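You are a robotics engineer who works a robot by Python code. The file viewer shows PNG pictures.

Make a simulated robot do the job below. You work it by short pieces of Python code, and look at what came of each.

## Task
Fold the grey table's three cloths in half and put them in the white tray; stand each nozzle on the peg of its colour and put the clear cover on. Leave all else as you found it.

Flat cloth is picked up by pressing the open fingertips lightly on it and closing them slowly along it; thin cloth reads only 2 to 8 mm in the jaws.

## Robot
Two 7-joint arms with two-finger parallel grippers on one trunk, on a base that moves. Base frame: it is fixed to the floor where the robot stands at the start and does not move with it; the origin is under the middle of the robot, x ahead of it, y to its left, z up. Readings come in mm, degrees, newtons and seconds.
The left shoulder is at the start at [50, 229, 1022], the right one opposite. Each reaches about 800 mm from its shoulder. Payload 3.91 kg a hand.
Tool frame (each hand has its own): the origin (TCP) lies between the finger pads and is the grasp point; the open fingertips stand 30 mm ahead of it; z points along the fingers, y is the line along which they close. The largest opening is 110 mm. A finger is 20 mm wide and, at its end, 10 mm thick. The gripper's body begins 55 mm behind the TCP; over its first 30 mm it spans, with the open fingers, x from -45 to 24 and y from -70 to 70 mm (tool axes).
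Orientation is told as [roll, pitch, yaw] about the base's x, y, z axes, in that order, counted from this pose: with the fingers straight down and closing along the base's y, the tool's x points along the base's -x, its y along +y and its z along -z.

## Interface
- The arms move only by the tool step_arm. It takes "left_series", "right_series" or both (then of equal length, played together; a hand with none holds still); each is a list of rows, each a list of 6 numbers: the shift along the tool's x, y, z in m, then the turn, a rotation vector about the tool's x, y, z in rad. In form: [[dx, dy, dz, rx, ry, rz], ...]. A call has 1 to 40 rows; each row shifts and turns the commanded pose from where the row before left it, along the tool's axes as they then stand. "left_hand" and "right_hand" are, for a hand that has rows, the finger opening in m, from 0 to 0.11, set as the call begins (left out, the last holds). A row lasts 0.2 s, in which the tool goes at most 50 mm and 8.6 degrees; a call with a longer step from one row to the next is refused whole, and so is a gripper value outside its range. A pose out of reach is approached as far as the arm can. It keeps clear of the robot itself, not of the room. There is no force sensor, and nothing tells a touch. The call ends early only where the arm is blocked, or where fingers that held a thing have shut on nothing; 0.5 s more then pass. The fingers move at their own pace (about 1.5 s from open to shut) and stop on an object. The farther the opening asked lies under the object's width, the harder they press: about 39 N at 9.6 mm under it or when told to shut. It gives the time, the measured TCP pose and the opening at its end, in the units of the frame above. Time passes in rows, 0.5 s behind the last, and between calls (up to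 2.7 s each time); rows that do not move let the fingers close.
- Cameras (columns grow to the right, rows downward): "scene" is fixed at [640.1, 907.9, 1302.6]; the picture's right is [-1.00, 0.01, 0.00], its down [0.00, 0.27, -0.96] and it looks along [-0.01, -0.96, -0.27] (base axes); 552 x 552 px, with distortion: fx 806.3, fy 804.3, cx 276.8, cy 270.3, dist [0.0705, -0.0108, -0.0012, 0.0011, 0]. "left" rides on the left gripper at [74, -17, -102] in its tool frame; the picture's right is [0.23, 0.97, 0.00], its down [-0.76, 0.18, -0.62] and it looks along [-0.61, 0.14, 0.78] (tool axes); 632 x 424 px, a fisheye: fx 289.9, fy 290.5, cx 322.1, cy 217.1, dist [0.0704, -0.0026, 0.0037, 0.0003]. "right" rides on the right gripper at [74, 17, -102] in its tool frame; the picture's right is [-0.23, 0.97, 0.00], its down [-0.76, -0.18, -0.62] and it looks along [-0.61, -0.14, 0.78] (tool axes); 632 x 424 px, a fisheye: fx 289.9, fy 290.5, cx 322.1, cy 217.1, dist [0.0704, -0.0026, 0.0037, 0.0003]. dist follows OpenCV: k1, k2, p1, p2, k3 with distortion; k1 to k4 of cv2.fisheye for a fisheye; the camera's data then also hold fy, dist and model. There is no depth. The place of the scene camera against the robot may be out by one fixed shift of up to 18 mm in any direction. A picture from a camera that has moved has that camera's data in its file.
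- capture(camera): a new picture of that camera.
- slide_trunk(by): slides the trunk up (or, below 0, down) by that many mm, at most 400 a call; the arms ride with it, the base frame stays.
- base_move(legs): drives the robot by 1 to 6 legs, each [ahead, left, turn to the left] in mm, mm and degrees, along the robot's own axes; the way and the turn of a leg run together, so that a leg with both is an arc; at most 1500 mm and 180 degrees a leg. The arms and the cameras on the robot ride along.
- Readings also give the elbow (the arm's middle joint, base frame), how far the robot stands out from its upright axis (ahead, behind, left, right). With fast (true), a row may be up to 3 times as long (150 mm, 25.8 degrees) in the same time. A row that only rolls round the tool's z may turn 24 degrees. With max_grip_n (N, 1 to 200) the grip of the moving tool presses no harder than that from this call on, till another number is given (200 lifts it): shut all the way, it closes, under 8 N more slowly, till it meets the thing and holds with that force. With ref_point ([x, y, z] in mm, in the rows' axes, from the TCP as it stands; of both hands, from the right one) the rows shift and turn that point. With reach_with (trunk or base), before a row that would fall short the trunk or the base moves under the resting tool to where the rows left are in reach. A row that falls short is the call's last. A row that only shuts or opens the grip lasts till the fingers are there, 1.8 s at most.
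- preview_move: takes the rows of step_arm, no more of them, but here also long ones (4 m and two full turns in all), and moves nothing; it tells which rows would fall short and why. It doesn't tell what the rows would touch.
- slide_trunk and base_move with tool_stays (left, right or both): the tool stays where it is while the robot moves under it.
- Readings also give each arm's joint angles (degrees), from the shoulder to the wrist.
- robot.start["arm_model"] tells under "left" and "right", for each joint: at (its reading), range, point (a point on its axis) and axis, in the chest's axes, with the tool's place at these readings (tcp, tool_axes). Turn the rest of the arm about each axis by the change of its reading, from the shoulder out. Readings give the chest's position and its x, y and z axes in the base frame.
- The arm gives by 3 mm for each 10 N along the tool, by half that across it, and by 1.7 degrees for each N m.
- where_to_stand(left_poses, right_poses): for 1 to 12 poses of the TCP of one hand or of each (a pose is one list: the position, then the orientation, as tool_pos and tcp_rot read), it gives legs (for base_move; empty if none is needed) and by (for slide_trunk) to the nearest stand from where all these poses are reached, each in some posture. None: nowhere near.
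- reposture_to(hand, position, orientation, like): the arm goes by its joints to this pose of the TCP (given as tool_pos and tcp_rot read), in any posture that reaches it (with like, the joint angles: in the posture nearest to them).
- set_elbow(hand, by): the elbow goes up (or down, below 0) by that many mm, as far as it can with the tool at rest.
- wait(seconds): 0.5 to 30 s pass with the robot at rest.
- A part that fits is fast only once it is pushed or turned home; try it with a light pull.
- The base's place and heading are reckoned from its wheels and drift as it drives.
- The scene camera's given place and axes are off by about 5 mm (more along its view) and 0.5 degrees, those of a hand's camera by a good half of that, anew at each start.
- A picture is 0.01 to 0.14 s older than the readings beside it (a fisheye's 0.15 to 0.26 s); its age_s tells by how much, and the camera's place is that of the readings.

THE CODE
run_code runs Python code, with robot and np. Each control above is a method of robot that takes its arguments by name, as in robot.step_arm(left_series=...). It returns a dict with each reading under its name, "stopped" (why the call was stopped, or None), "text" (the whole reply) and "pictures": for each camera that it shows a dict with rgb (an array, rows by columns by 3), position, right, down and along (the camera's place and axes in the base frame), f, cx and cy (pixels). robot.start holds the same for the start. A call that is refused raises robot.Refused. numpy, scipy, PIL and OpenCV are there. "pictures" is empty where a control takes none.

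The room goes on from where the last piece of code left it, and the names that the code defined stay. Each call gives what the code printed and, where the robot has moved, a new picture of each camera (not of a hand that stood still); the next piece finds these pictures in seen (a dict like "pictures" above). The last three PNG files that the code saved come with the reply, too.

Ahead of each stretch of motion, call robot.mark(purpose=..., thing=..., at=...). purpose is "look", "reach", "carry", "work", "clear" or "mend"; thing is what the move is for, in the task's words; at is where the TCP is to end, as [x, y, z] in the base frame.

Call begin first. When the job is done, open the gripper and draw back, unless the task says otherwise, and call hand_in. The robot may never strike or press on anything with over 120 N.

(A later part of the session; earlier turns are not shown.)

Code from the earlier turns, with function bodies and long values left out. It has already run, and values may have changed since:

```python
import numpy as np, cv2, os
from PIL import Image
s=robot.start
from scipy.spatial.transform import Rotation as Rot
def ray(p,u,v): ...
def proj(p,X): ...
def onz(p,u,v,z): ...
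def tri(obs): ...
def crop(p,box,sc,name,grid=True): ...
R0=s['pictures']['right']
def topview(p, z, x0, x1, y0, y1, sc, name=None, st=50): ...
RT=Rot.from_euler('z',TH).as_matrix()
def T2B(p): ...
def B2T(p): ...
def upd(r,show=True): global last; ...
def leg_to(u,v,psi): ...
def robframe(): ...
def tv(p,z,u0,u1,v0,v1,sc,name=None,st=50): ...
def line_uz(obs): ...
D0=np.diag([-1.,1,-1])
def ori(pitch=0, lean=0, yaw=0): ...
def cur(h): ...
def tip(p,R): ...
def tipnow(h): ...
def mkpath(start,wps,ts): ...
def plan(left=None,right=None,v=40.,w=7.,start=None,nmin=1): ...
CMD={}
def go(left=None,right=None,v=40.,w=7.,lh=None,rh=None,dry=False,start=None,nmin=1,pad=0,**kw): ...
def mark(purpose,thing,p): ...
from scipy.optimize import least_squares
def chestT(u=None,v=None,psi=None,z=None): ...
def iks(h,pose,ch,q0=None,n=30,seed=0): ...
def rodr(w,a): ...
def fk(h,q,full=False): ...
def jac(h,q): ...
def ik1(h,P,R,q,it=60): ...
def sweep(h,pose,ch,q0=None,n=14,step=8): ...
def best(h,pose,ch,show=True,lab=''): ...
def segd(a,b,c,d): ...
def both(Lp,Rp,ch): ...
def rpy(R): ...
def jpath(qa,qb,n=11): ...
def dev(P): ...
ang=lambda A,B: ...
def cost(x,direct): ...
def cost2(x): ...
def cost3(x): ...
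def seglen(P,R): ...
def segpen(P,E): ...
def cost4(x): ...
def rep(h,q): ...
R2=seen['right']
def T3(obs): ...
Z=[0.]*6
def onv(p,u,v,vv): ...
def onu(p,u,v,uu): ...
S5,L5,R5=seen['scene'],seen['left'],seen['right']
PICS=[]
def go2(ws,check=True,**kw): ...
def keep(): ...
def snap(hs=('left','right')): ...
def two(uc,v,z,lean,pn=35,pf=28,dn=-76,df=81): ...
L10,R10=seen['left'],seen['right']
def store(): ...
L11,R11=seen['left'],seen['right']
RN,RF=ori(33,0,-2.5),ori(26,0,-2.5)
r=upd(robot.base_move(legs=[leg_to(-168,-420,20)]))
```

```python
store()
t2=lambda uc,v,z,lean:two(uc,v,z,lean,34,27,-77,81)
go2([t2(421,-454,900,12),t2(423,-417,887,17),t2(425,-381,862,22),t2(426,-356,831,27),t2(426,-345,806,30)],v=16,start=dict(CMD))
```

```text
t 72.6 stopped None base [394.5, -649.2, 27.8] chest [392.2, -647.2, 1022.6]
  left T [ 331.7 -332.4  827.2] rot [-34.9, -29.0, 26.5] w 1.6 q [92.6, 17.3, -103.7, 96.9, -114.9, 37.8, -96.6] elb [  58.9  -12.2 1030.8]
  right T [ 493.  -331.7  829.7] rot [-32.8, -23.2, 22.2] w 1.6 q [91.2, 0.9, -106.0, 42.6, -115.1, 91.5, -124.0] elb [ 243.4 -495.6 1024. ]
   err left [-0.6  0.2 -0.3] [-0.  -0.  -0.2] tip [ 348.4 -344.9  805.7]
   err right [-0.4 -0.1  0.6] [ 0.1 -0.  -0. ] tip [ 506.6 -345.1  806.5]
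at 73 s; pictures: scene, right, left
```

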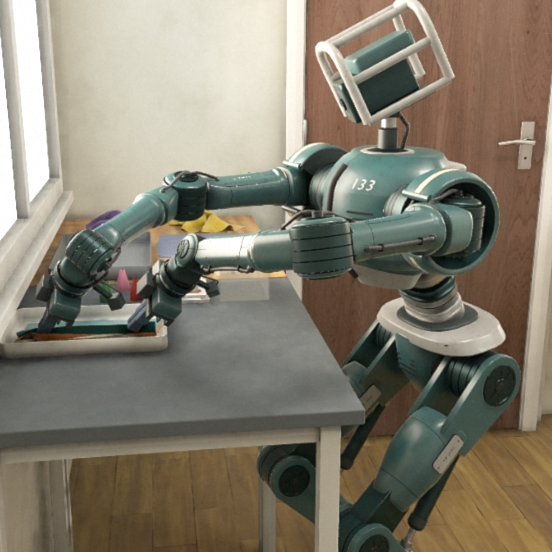

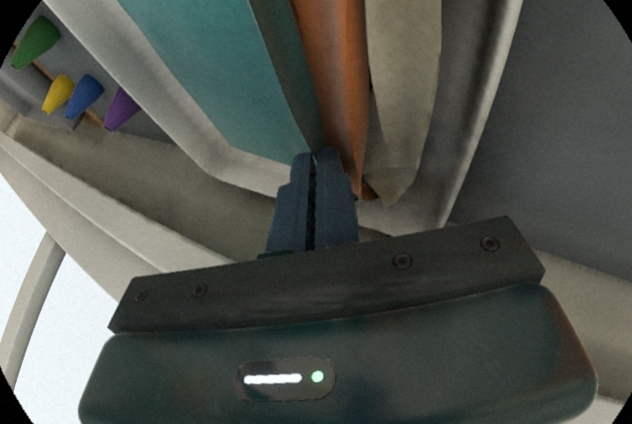

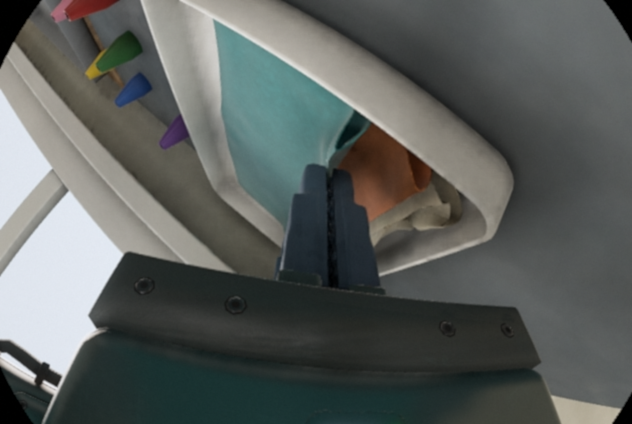

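```python
store()
Lw=[t2(425,-327,813,29)[0],t2(418,-313,845,22)[0],tip([300,-300,895],ori(25,6,-5)),tip([250,-300,915],ori(15,0,-20))]
Rw=[t2(425,-327,813,29)[1],t2(418,-313,845,22)[1],tip([470,-370,900],ori(18,6,0)),tip([425,-520,915],ori(5,0,0))]
rows,_=plan(Lw,Rw,start=dict(CMD));t=robot.preview_move(**rows)['text'];print(t)
if 'every row' in t:
    mark('clear','teal cloth',Rw[-1][0])
    r=upd(robot.step_arm(left_series=[Z],right_series=[Z],left_hand=.016,right_hand=.016),False)
    go(Lw,Rw,v=22,start=dict(CMD))
```

```text
every row is in reach
t 76.7 stopped None base [394.5, -649.3, 27.8] chest [392.3, -647.3, 1022.9]
  left T [ 242.6 -297.   944.4] rot [-0.2, -15.0, -11.8] w 15.6 q [114.6, 16.4, -98.3, 100.5, -77.1, 73.8, -136.5] elb [  36.8  -25.4 1146. ]
  right T [ 421.5 -520.2  945.9] rot [0.3, -5.3, 8.0] w 15.6 q [100.5, 50.4, -84.9, 86.9, -88.3, 100.3, -123.4] elb [ 231.1 -756.4 1063. ]
   err left [-0.1  0.4  0.4] [-0.2  0.1  0.1] tip [ 249.9 -299.7  915.4]
   err right [-0.9 -0.2  1. ] [ 0.3 -0.3  0. ] tip [ 424.3 -520.1  916. ]
at 77 s; pictures: scene, right, left
```

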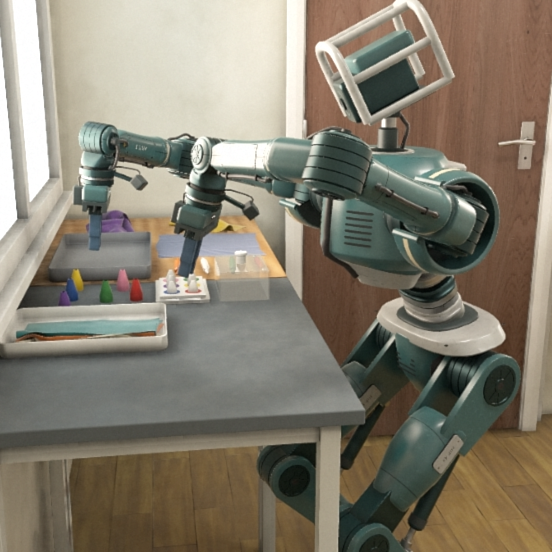

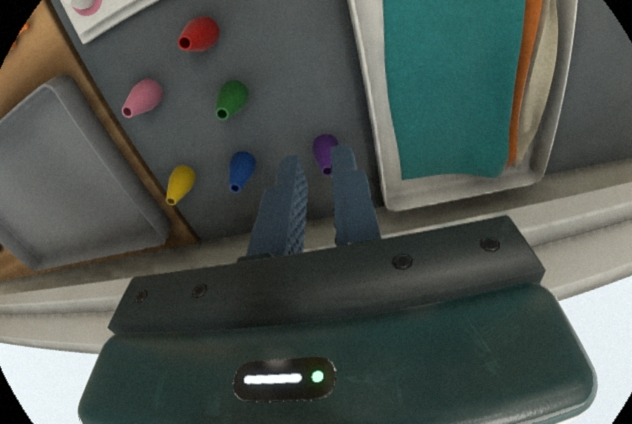

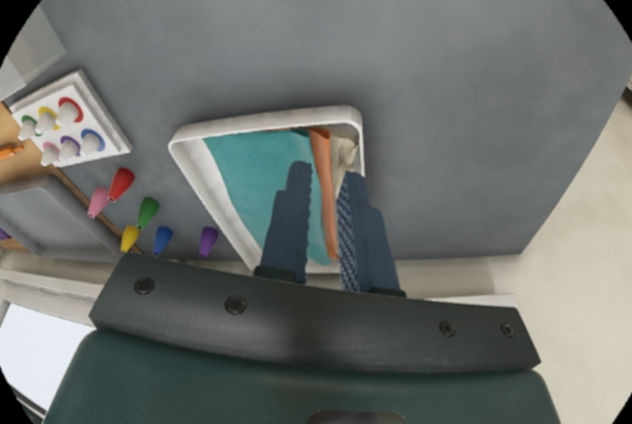

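```python
store()
R13,L13,S13=seen['right'],seen['left'],seen['scene']
for i,(h,p,c_,w,b) in enumerate(PICS): print(i,h,c_[0],w,b)
crop(R0,(150,160,260,280),8,'a.png');crop(R0,(400,110,530,240),8,'b.png');crop(R13,(100,0,400,230),5,'c.png')
```

```text
0 left [ 122.2 -383.7  920.6] 15.6 (235.3, -689.5, 28.1)
1 right [ 282.  -395.5  922.4] 15.6 (235.3, -689.5, 28.1)
2 left [  44.  -399.5  809.5] 35.6 (234.8, -689.7, 28.1)
3 right [ 205.2 -407.6  812.2] 35.6 (234.8, -689.7, 28.1)
4 left [  91.9 -418.4  969.2] 1.6 (234.8, -689.7, 28.1)
5 right [ 253.5 -418.4  969.7] 1.6 (234.8, -689.7, 28.1)
6 left [ 325.3 -446.5  956.2] 1.6 (394.5, -649.3, 27.8)
7 right [ 486.6 -446.3  959.1] 1.6 (394.5, -649.3, 27.8)
8 left [ 331.7 -332.4  827.2] 1.6 (394.5, -649.2, 27.8)
9 right [ 493.  -331.7  829.7] 1.6 (394.5, -649.2, 27.8)
10 left [ 242.6 -297.   944.4] 15.6 (394.5, -649.3, 27.8)
11 right [ 421.5 -520.2  945.9] 15.6 (394.5, -649.3, 27.8)
at 77 s; pictures: a.png, b.png, c.png
```

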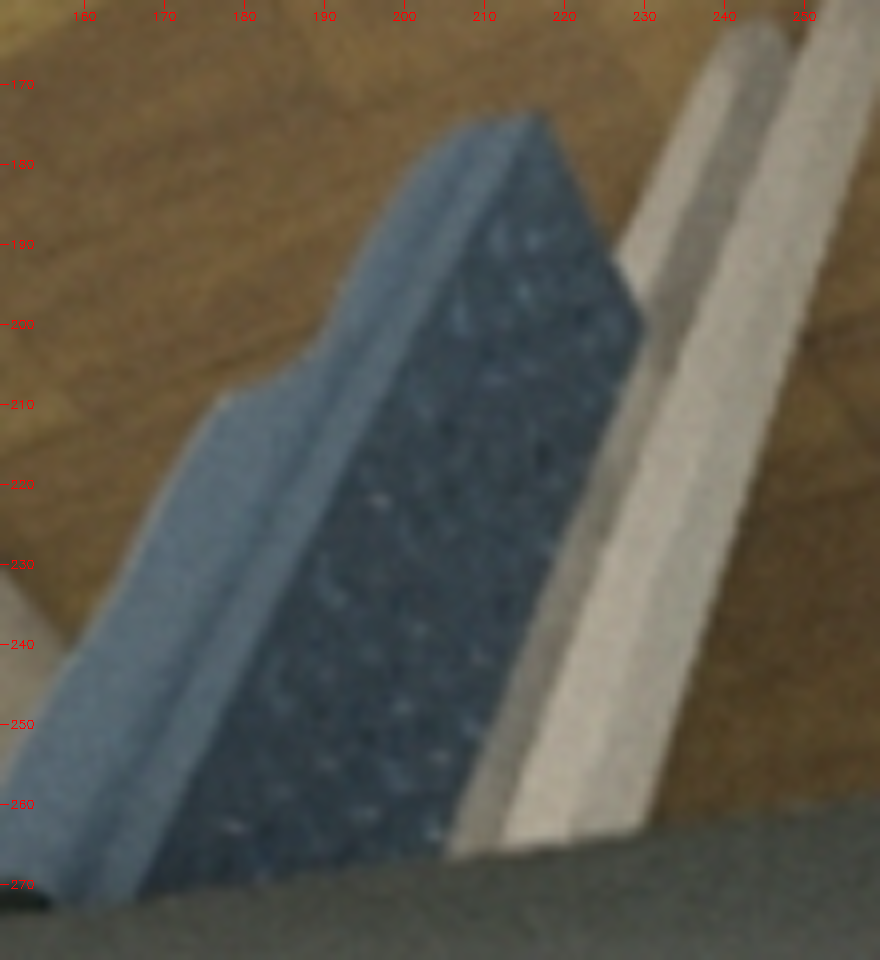

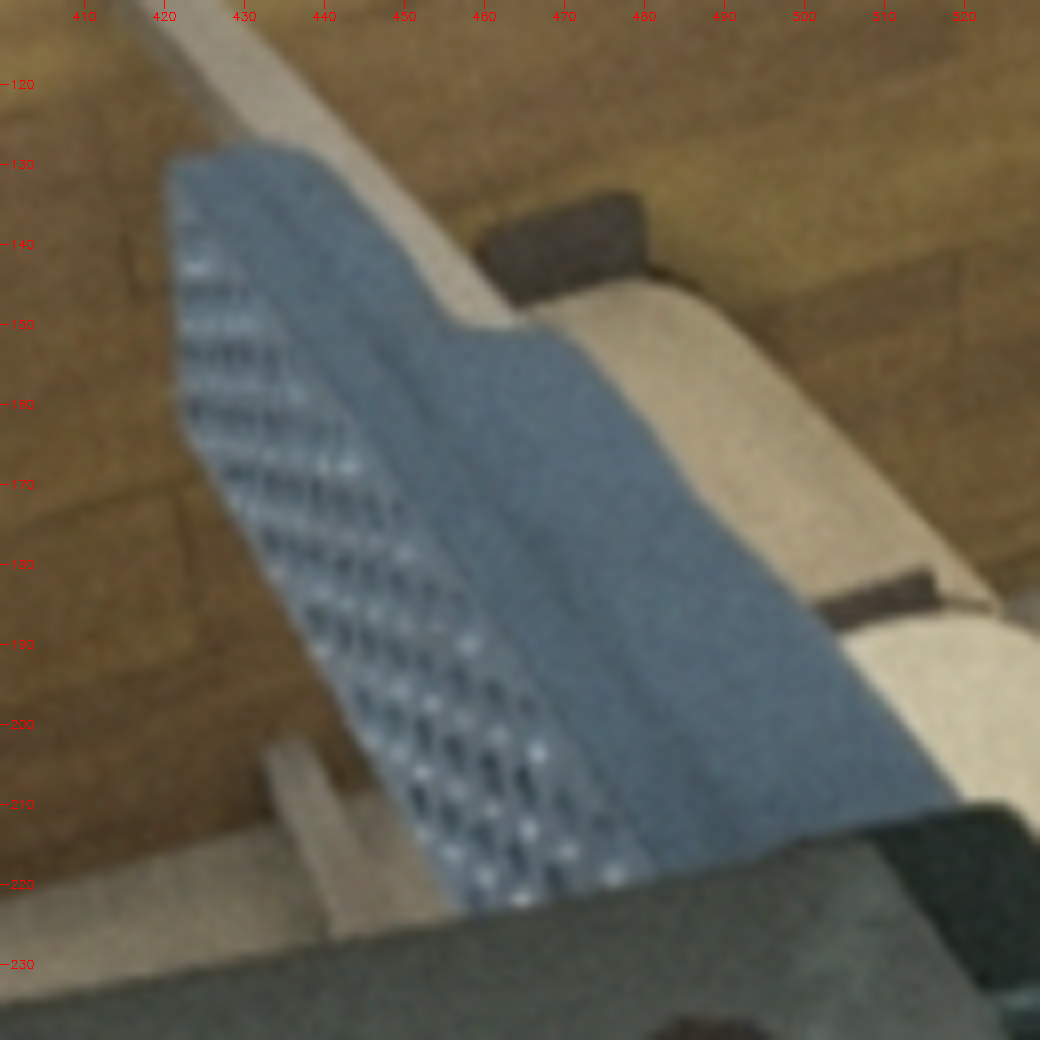

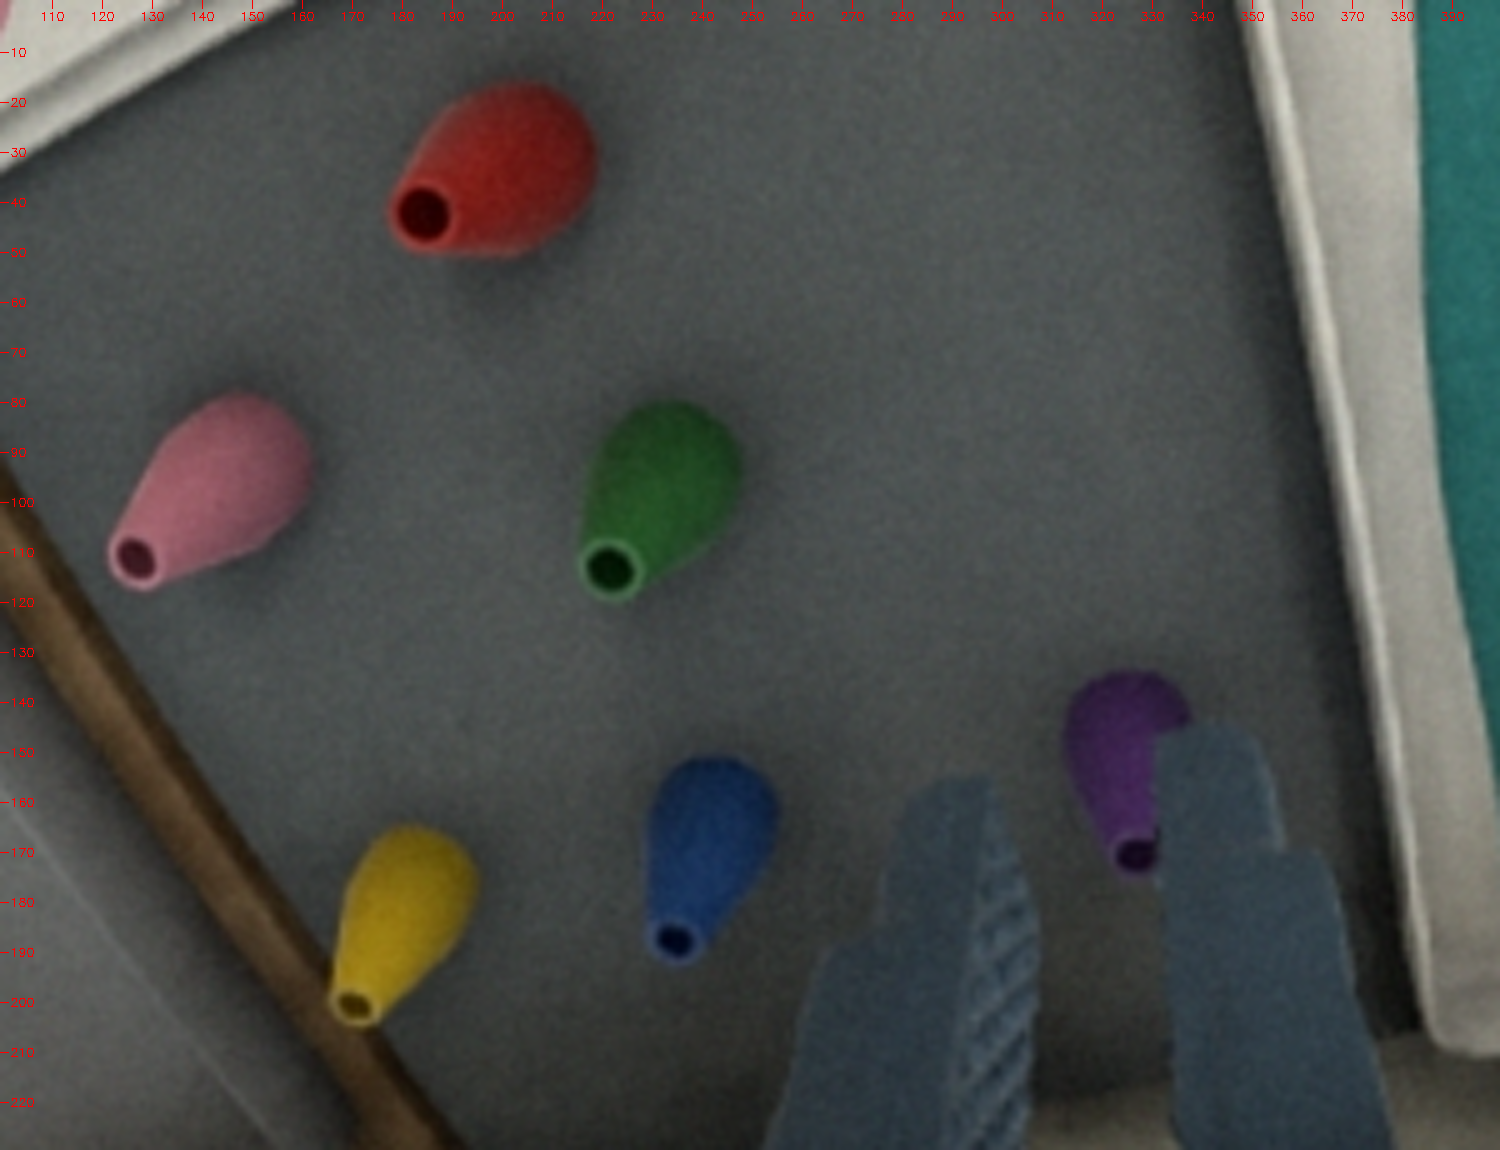

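```python
crop(PICS[5][1],(20,0,300,230),5,'a.png');crop(R11,(0,10,240,250),5,'b.png');crop(PICS[7][1],(70,0,270,110),6,'c.png')
```

```text
at 77 s; pictures: a.png, b.png, c.png
```

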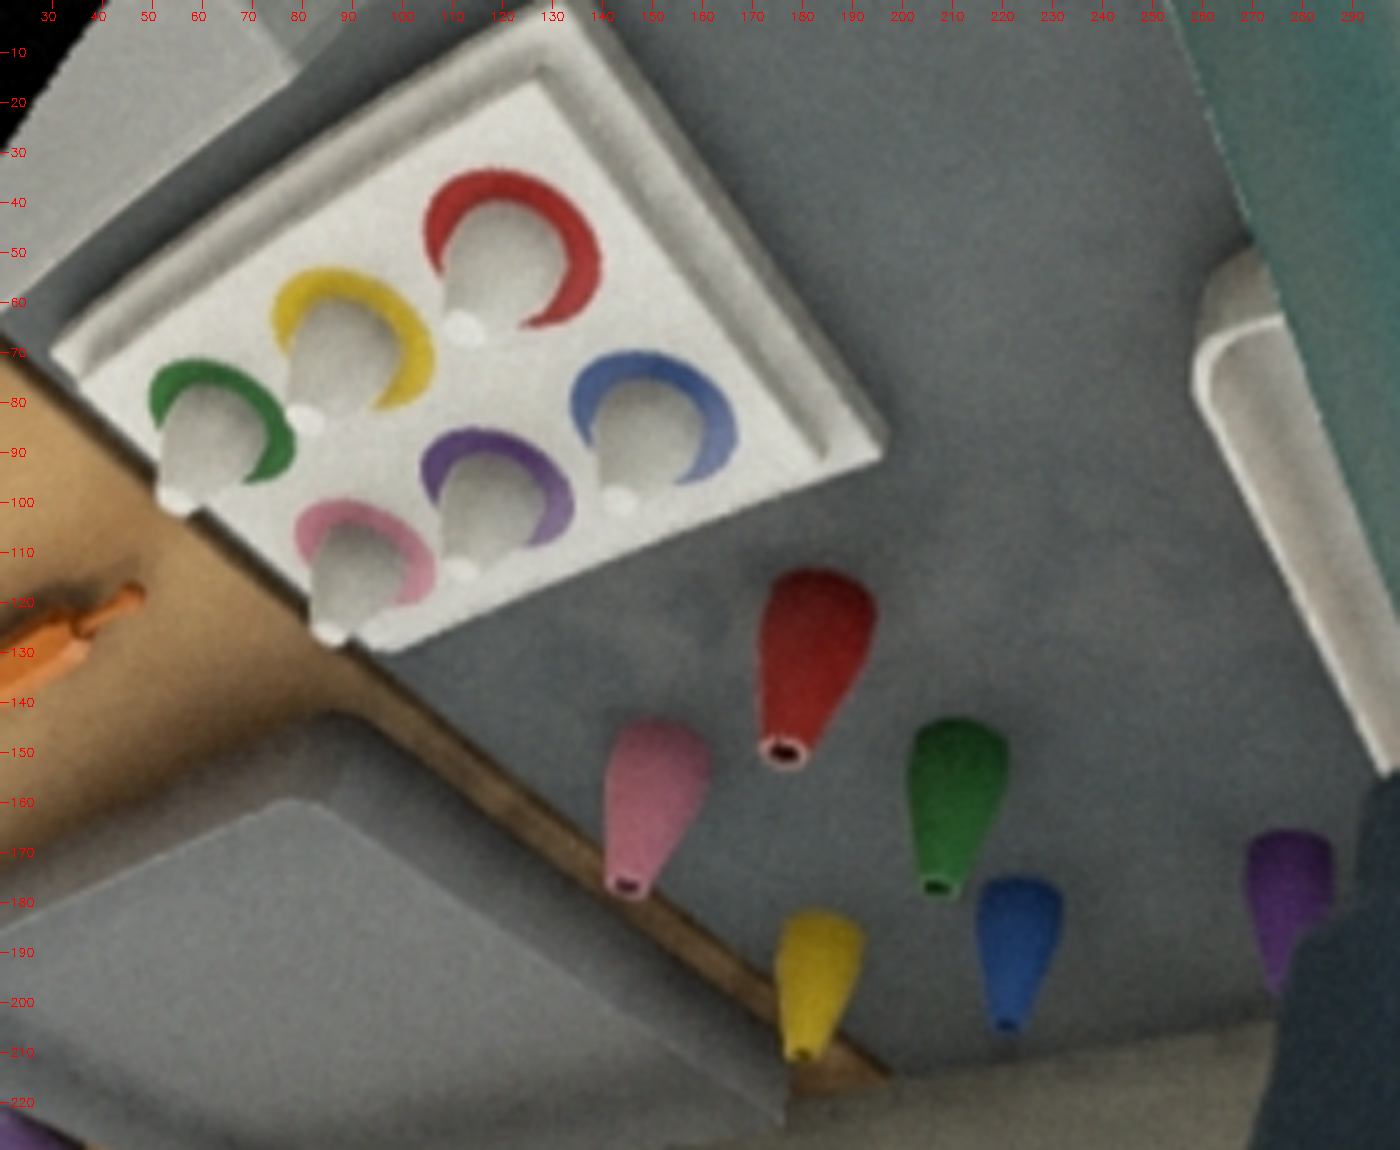

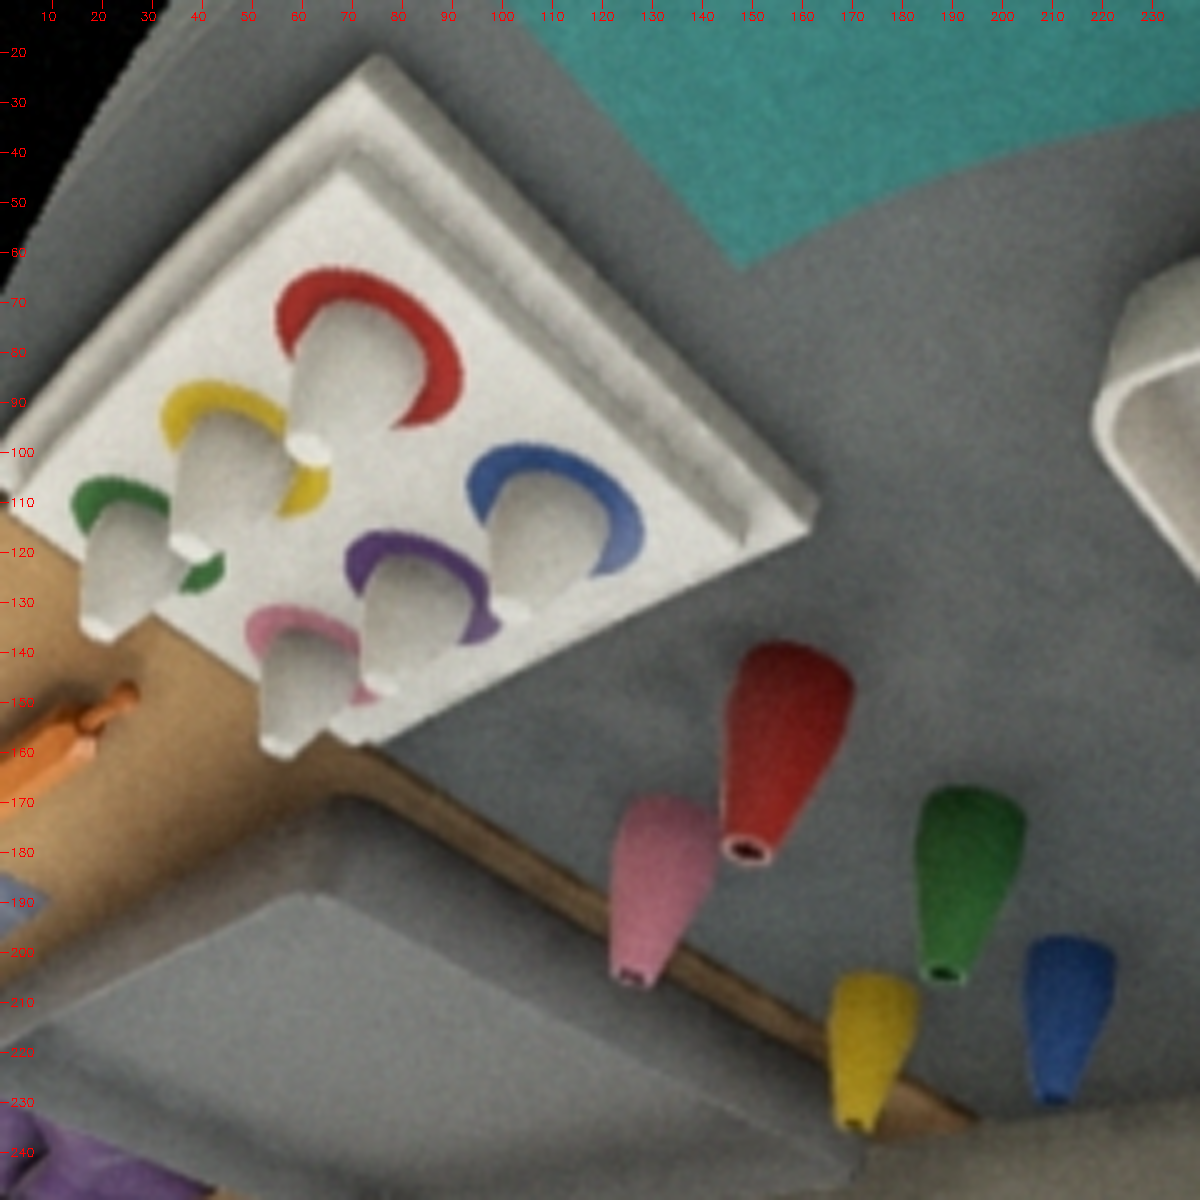

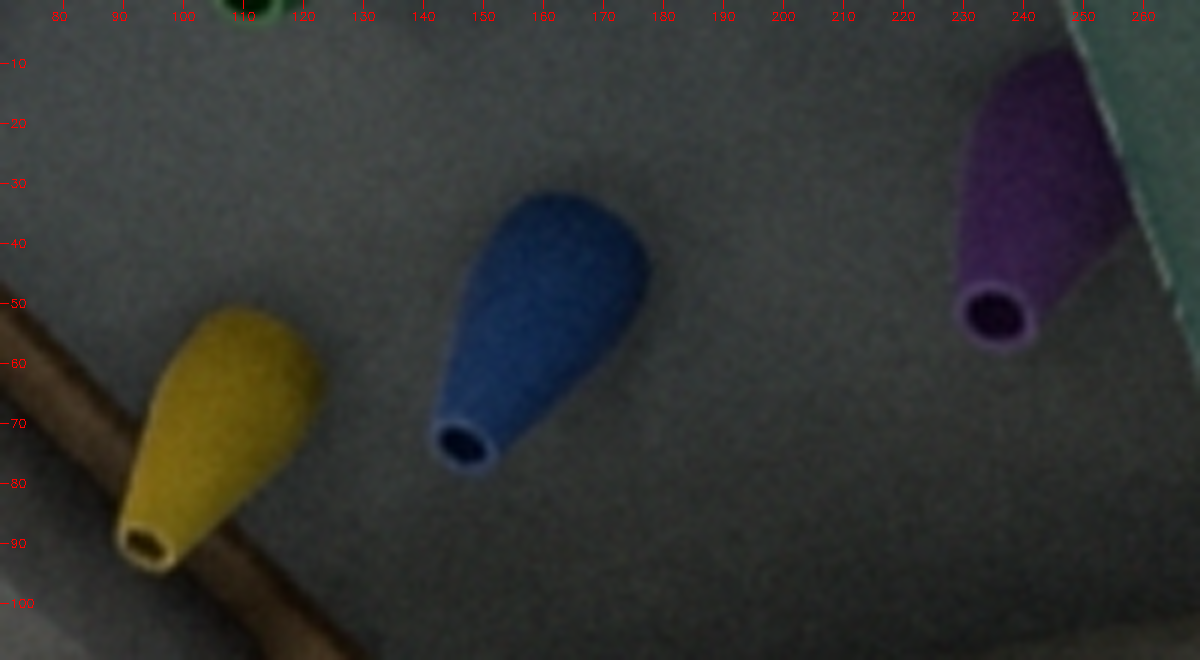

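```python
crop(R2,(0,220,130,370),8,'a.png');crop(R10,(0,80,150,200),8,'b.png');crop(PICS[3][1],(0,180,210,310),6,'c.png')
```

```text
at 77 s; pictures: a.png, b.png, c.png
```

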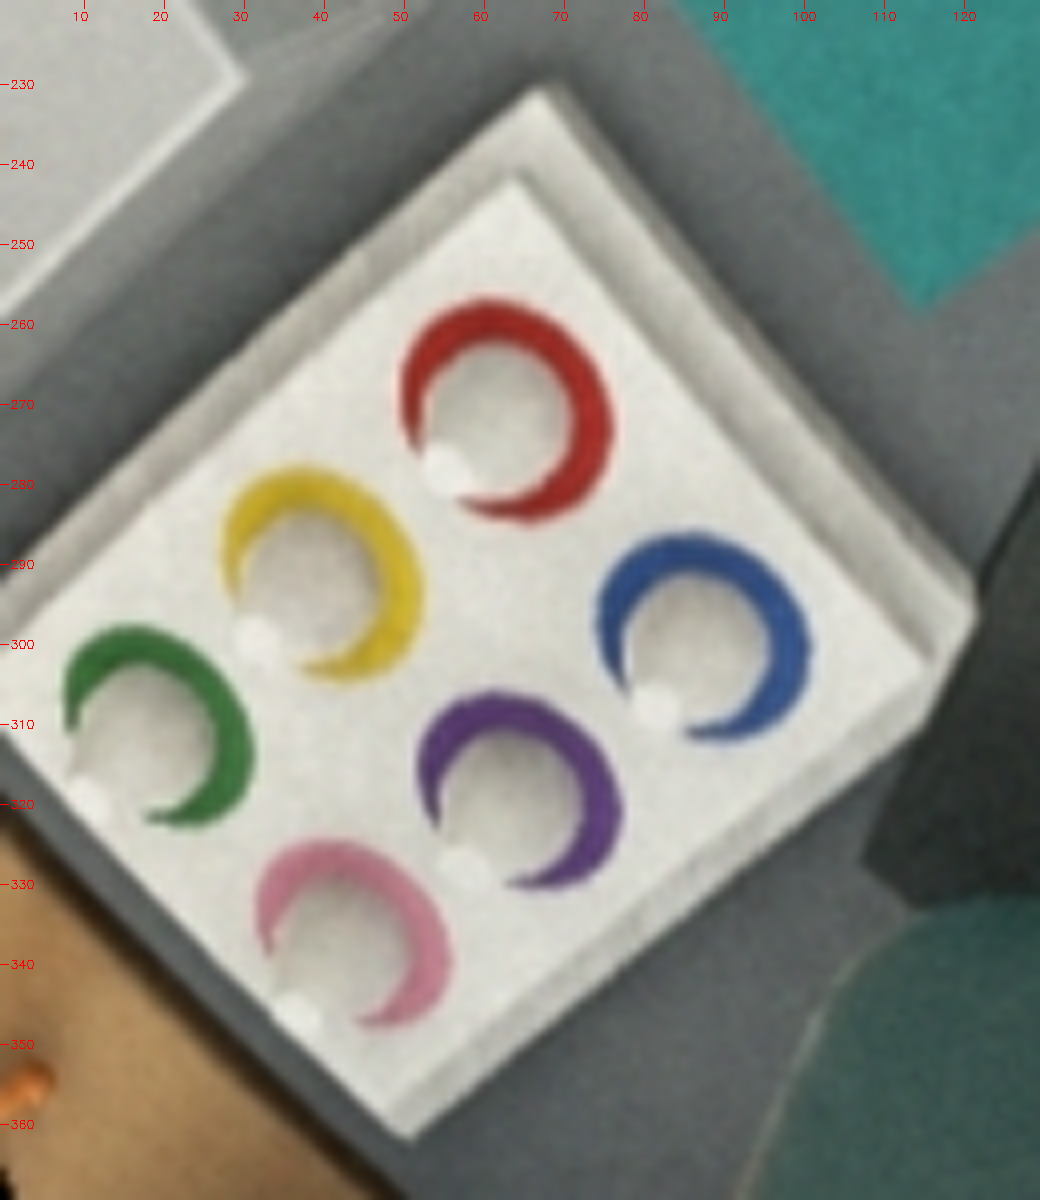

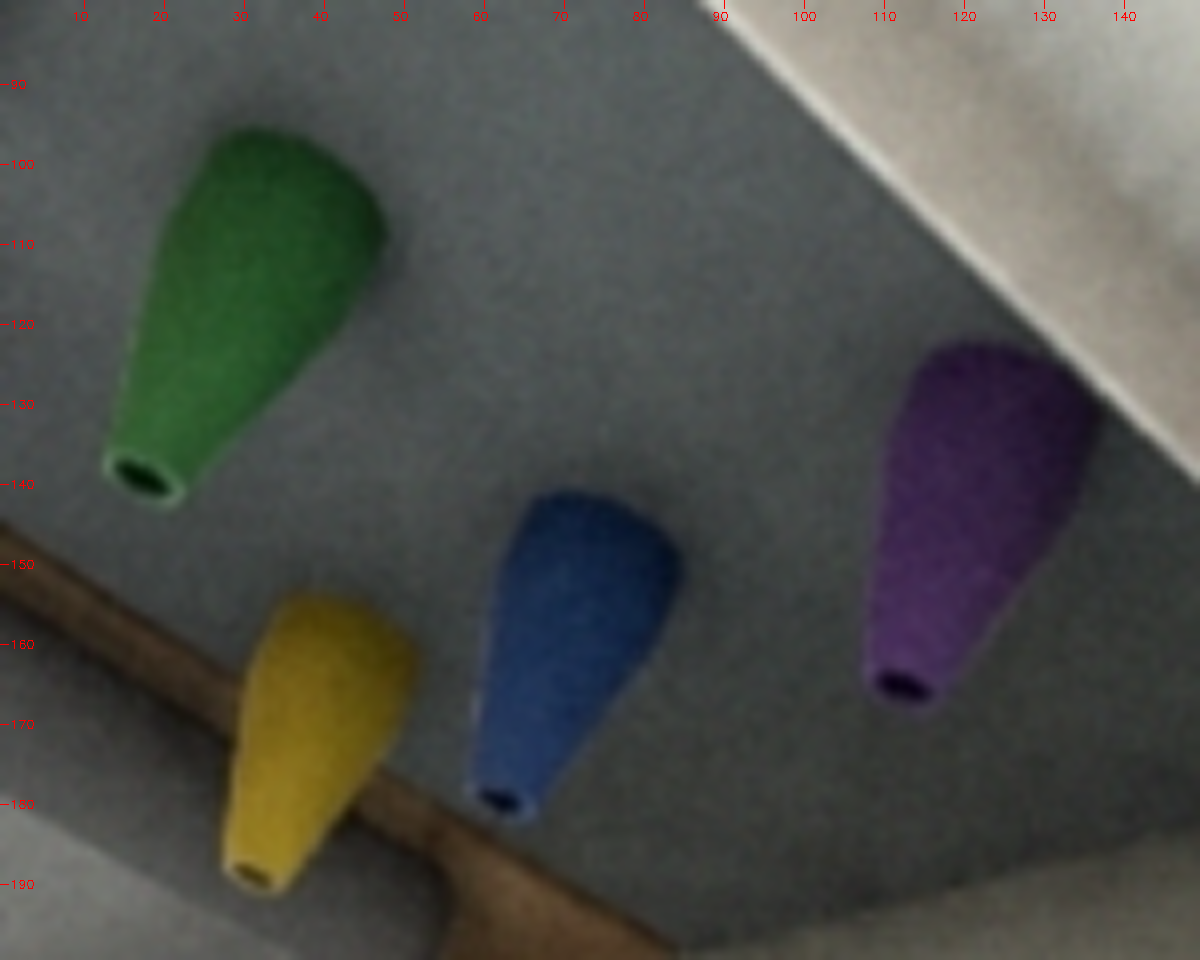

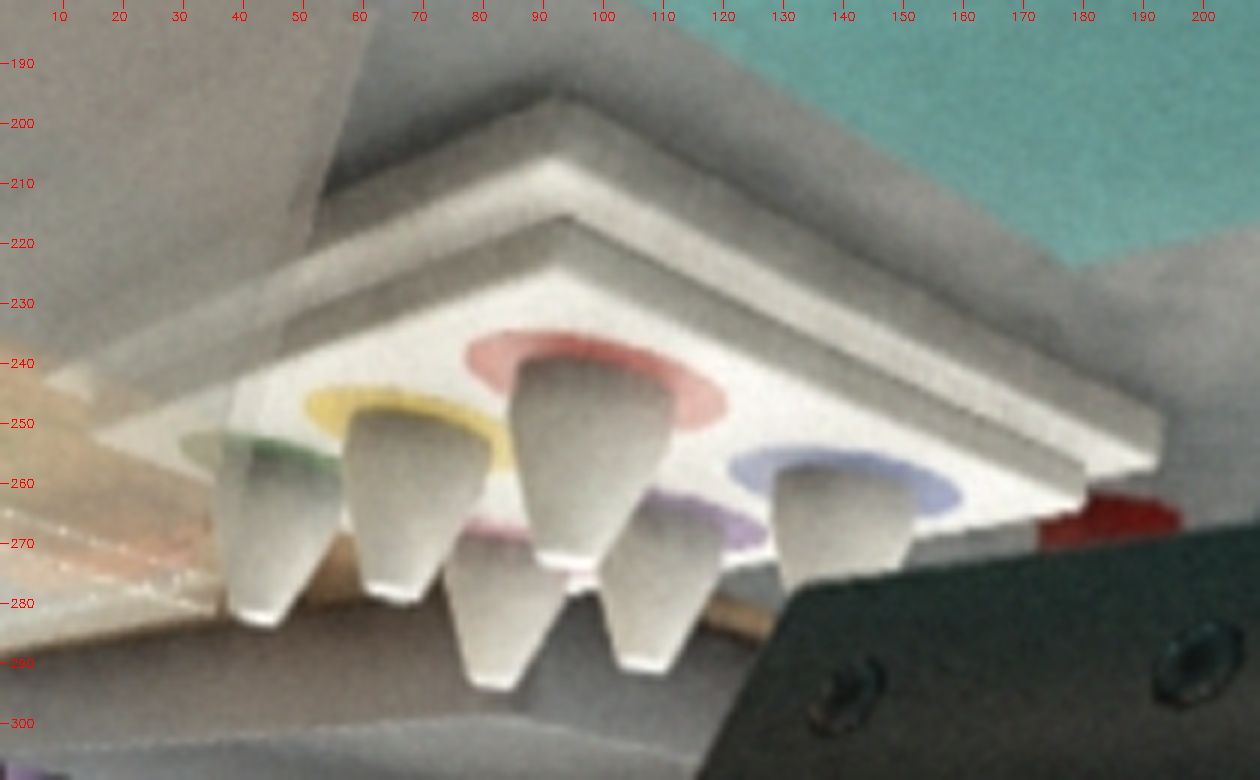

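```python
OBS=[
(R13,5,dict(nred=(184.1,42.3),npink=(126.7,111.1),ngreen=(221.7,113.3),nyellow=(170.5,200.5),nblue=(234.5,187.7),npurple=(326.9,170.7))),
(PICS[7][1],5,dict(nyellow=(93.7,90.3),nblue=(146.7,73.5),npurple=(235.7,52.0))),
(PICS[5][1],4,dict(nred=(176.3,149.9),npink=(144.9,176.7),ngreen=(207.1,176.7),nyellow=(179.9,210.5),nblue=(220.9,204.5),pred=(112.3,65.3),pyellow=(80.3,83.3),pgreen=(54.3,99.5),pblue=(143.5,99.5),ppurple=(111.7,113.9),ppink=(85.3,126.5),uNL=(126.7,16.1),uFL=(184.7,91.5),lFL=(195.9,90.1))),
(R11,4,dict(nred=(148.9,179.5),npink=(125.9,204.7),ngreen=(188.1,204.1),nyellow=(170.1,234.3),nblue=(210.1,229.3),pred=(61.1,99.3),pyellow=(37.5,118.9),pgreen=(19.5,135.3),pblue=(101.9,131.1),ppurple=(75.5,146.7),ppink=(55.1,159.3),uNL=(68.1,44.1),uFL=(148.7,118.7),lNL=(72.9,24.1),lFL=(161.9,115.1),teal=(148.5,63.7))),
(PICS[3][1],4,dict(pred=(94,272.8),pyellow=(64.8,278.3),pgreen=(41.7,282.7),ppurple=(106.5,290.7),ppink=(81.2,293.5),uNL=(92.5,224.2),uFL=(180.3,262.8),lNL=(91.7,205.7),lFL=(192.3,256.7),teal=(178.7,224.2))),
(R2,1,dict(pred=(55.5,278.5),pyellow=(31.5,299.8),pgreen=(10.5,319.5),pblue=(81.6,308),ppurple=(57.5,328),ppink=(36.6,346),uNL=(63.8,241.8),uFL=(115.8,302.6),lNL=(67.1,230.8),teal=(114.8,259.5))),
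(R10,3,dict(ngreen=(17.4,139.3),nyellow=(31.1,189),nblue=(62,179.6),npurple=(112.4,165.5))),
(R5,2,dict(nred=(3,164.3),npink=(6,193.8),ngreen=(45.8,187.8),nyellow=(58.3,224.3),nblue=(82,215.3),npurple=(118.3,201))),
]
def toT(p):
    q=dict(p);q['position']=B2T(p['position'])
    for k in('right','down','along'): q[k]=np.array(p[k])@RT
    return q
def corr(q,m,e=None,stn=None):
    q=dict(q);C=np.array([q['right'],q['down'],q['along']]).T;C=Rot.from_matrix(C).as_matrix();pos=q['position']+C@m[:3];C=C@rodv(m[3:6])
    if e is not None: pos=pos+e[:3];C=rodv(e[3:])@C
    if stn is not None:
        Rz=rodv([0,0,stn[2]]);c_=np.array([-200,-400,0.]);pos=Rz@(pos-c_)+c_+[stn[0],stn[1],0];C=Rz@C
    q['position']=pos;q['right'],q['down'],q['along']=C.T;return q
rodv=lambda d:cv2.Rodrigues(np.radians(np.array(d,float)))[0]
P0_,R0_=np.array(s['right_tool_pos']),Rot.from_euler('xyz',s['right_tcp_rot'],degrees=True).as_matrix()@D0
CT=dict(R0);CT['position']=R0_.T@(R0['position']-P0_)
for k in('right','down','along'): CT[k]=R0_.T@R0[k]
print(CT['position'],CT['along']*100)
FP=[([10,-55,30],(217,173.3)),([-10,-55,30],(230.3,200.3)),([10,55,30],(420.2,129.5)),([-10,55,30],(422,162.5))]
FL=[([10,-55],(166.5,271)),([-10,-55],(205,266.5)),([10,55],(481.5,218.5)),([-10,55],(456.5,223.5))]
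def BA(OBS,fix,verbose=True):
    names=sorted({k for _,_,o in OBS for k in o});stands=sorted({st for _,st,_ in OBS}-{fix});n=len(OBS)
    X0=np.array([B2T(tri([(p,*o[k]) for p,_,o in OBS if k in o])[0]) if sum(k in o for _,_,o in OBS)>1 else B2T(onz([p for p,_,o in OBS if k in o][0],*[o for p,_,o in OBS if k in o][0][k],820)) for k in names]);Q=[toT(p) for p,_,_ in OBS]
    def unpack(x): return x[:6],x[6:6+6*n].reshape(n,6),dict(zip(stands,x[6+6*n:6+6*n+3*len(stands)].reshape(-1,3))),dict(zip(names,x[6+6*n+3*len(stands):].reshape(-1,3)))
    def f(x,rep=False):
        m,E,ST,X=unpack(x);r=[m[:3]/3,m[3:]/.6,(E[:,:3]/1.2).ravel(),(E[:,3:]/.2).ravel()]+[v/[4,4,.3] for v in ST.values()]
        for q,(p,st,o),e in zip(Q,OBS,E):
            d=proj(corr(q,m,e,ST.get(st)),[X[k] for k in o])-np.array(list(o.values()));r.append(d.ravel()/.5)
            if rep: print('  rms',np.sqrt((d**2).mean()).round(2),e)
        ct=corr(CT,m);d=proj(ct,[a for a,b in FP])-np.array([b for a,b in FP]);r.append(d.ravel()/.8)
        for a,b in FL:
            o_,d_=ray(ct,*b);nn=np.cross(d_,[0,0,1]);nn/=np.linalg.norm(nn);r.append([nn@(np.r_[a,0]-o_)/.4])
        if rep: print('finger',d.ravel(),r[-4:])
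        for g in 'np':
            z=np.array([X[k][2] for k in X if k[0]==g]);r.append((z-z.mean())/.2)
        return np.concatenate(r)
    sol=least_squares(f,np.r_[np.zeros(6+6*n+3*len(stands)),X0.ravel()],loss='soft_l1',f_scale=2)
    m,E,ST,X=unpack(sol.x)
    if verbose:
        f(sol.x,True);print('mount',m.round(2).tolist(),ST)
        for k in X: print(k,X[k])
    return m,E,ST,X
MR,E_,ST_,XX=BA(OBS,5)
```

```text
[  74.4   16.7 -102.7] [-60.7 -14.2  78.2]
  rms 0.09 [ 0.5  0.6 -0.   0.  -0.1  0. ]
  rms 0.1 [-0.5 -0.9 -0.1 -0.   0.  -0.1]
  rms 0.2 [-0.2 -0.4  0.1  0.  -0.  -0.1]
  rms 0.25 [ 0.4  0.1 -1.2  0.1  0.   0. ]
  rms 0.23 [-0.3  0.3  0.9 -0.   0.1  0.2]
  rms 0.21 [ 0.1  0.   0.4 -0.1 -0.   0. ]
  rms 0.06 [-0.1  0.1 -0.2  0.   0.  -0. ]
  rms 0.2 [ 0.   0.2  0.1 -0.  -0.  -0. ]
finger [-0.3 -0.9  0.5  0.8  0.  -0.6 -0.   0.6] [[np.float64(-0.3045190246401023)], [np.float64(0.5877198888043609)], [np.float64(0.4424631064704132)], [np.float64(-0.949947794862722)]]
mount [2.12, 2.49, -0.09, -0.44, 0.24, 0.12] {1: array([0.7, 0. , 0. ]), 2: array([0.3, 1.8, 0. ]), 3: array([-0.7,  1.4,  0. ]), 4: array([-0.4, -0.7,  0.1])}
lFL [ 308.3 -554.5  785.9]
lNL [ 195.2 -555.8  785.2]
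nblue [ 490.1 -616.6  822.6]
ngreen [ 414.9 -595.8  822.6]
npink [ 383.9 -677.9  822.6]
npurple [ 493.7 -525.   822.6]
nred [ 351.5 -600.7  822.6]
nyellow [ 486.5 -692.4  822.6]
pblue [ 275.8 -589.7  818.1]
pgreen [ 231.3 -683.   818. ]
ppink [ 277.6 -682.4  818.1]
ppurple [ 276.9 -636.5  818.1]
pred [ 229.8 -590.6  818. ]
pyellow [ 230.5 -636.8  818. ]
teal [ 259.7 -532.2  776.8]
uFL [ 301.3 -563.   792.7]
uNL [ 203.9 -564.6  793.5]
at 77 s; pictures: none, as the robot has not moved
```

```python
def cam(p,e=None,stn=None): return corr(toT(p),MR,e,stn)
def ring(c,r,z,n=40):
    a=np.linspace(0,2*np.pi,n);return np.stack([c[0]+r*np.cos(a),c[1]+r*np.sin(a),np.full(n,z)],-1)
def overlay(q,box,sc,name,curves):
    crop(q,box,sc,name);a=np.array(Image.open(name))
    for C,col in curves:
        uv=(proj(q,C)-box[:2]+.5)*sc;cv2.polylines(a,[(uv*16).astype(np.int32)],False,col,1,cv2.LINE_AA,4)
    Image.fromarray(a).save(name)
W=(255,255,255);COL=['red','yellow','green','blue','purple','pink']
def nozc(c,z0=778.5): return [(ring(c,12,z0),W),(ring(c,12,z0+12),W),(ring(c,4.6,z0+44),W)]
overlay(cam(R10,E_[6],ST_[3]),(0,80,150,200),8,'a.png',sum([nozc(XX['n'+k]) for k in COL],[]))
overlay(cam(PICS[3][1],E_[4],ST_[4]),(0,180,210,310),6,'b.png',sum([[(ring(XX['p'+k],10.5,793),(255,0,0)),(ring(XX['p'+k],10.5,800),(255,0,0)),(ring(XX['p'+k],4,818),(255,0,0)),(ring(XX['p'+k],17,793),(0,0,255))] for k in('red','blue','yellow')],[]))
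overlay(cam(R13,E_[0]),(100,0,300,140),7,'c.png',sum([nozc(XX['n'+k]) for k in COL],[]))
```

```text
at 77 s; pictures: a.png, b.png, c.png
```

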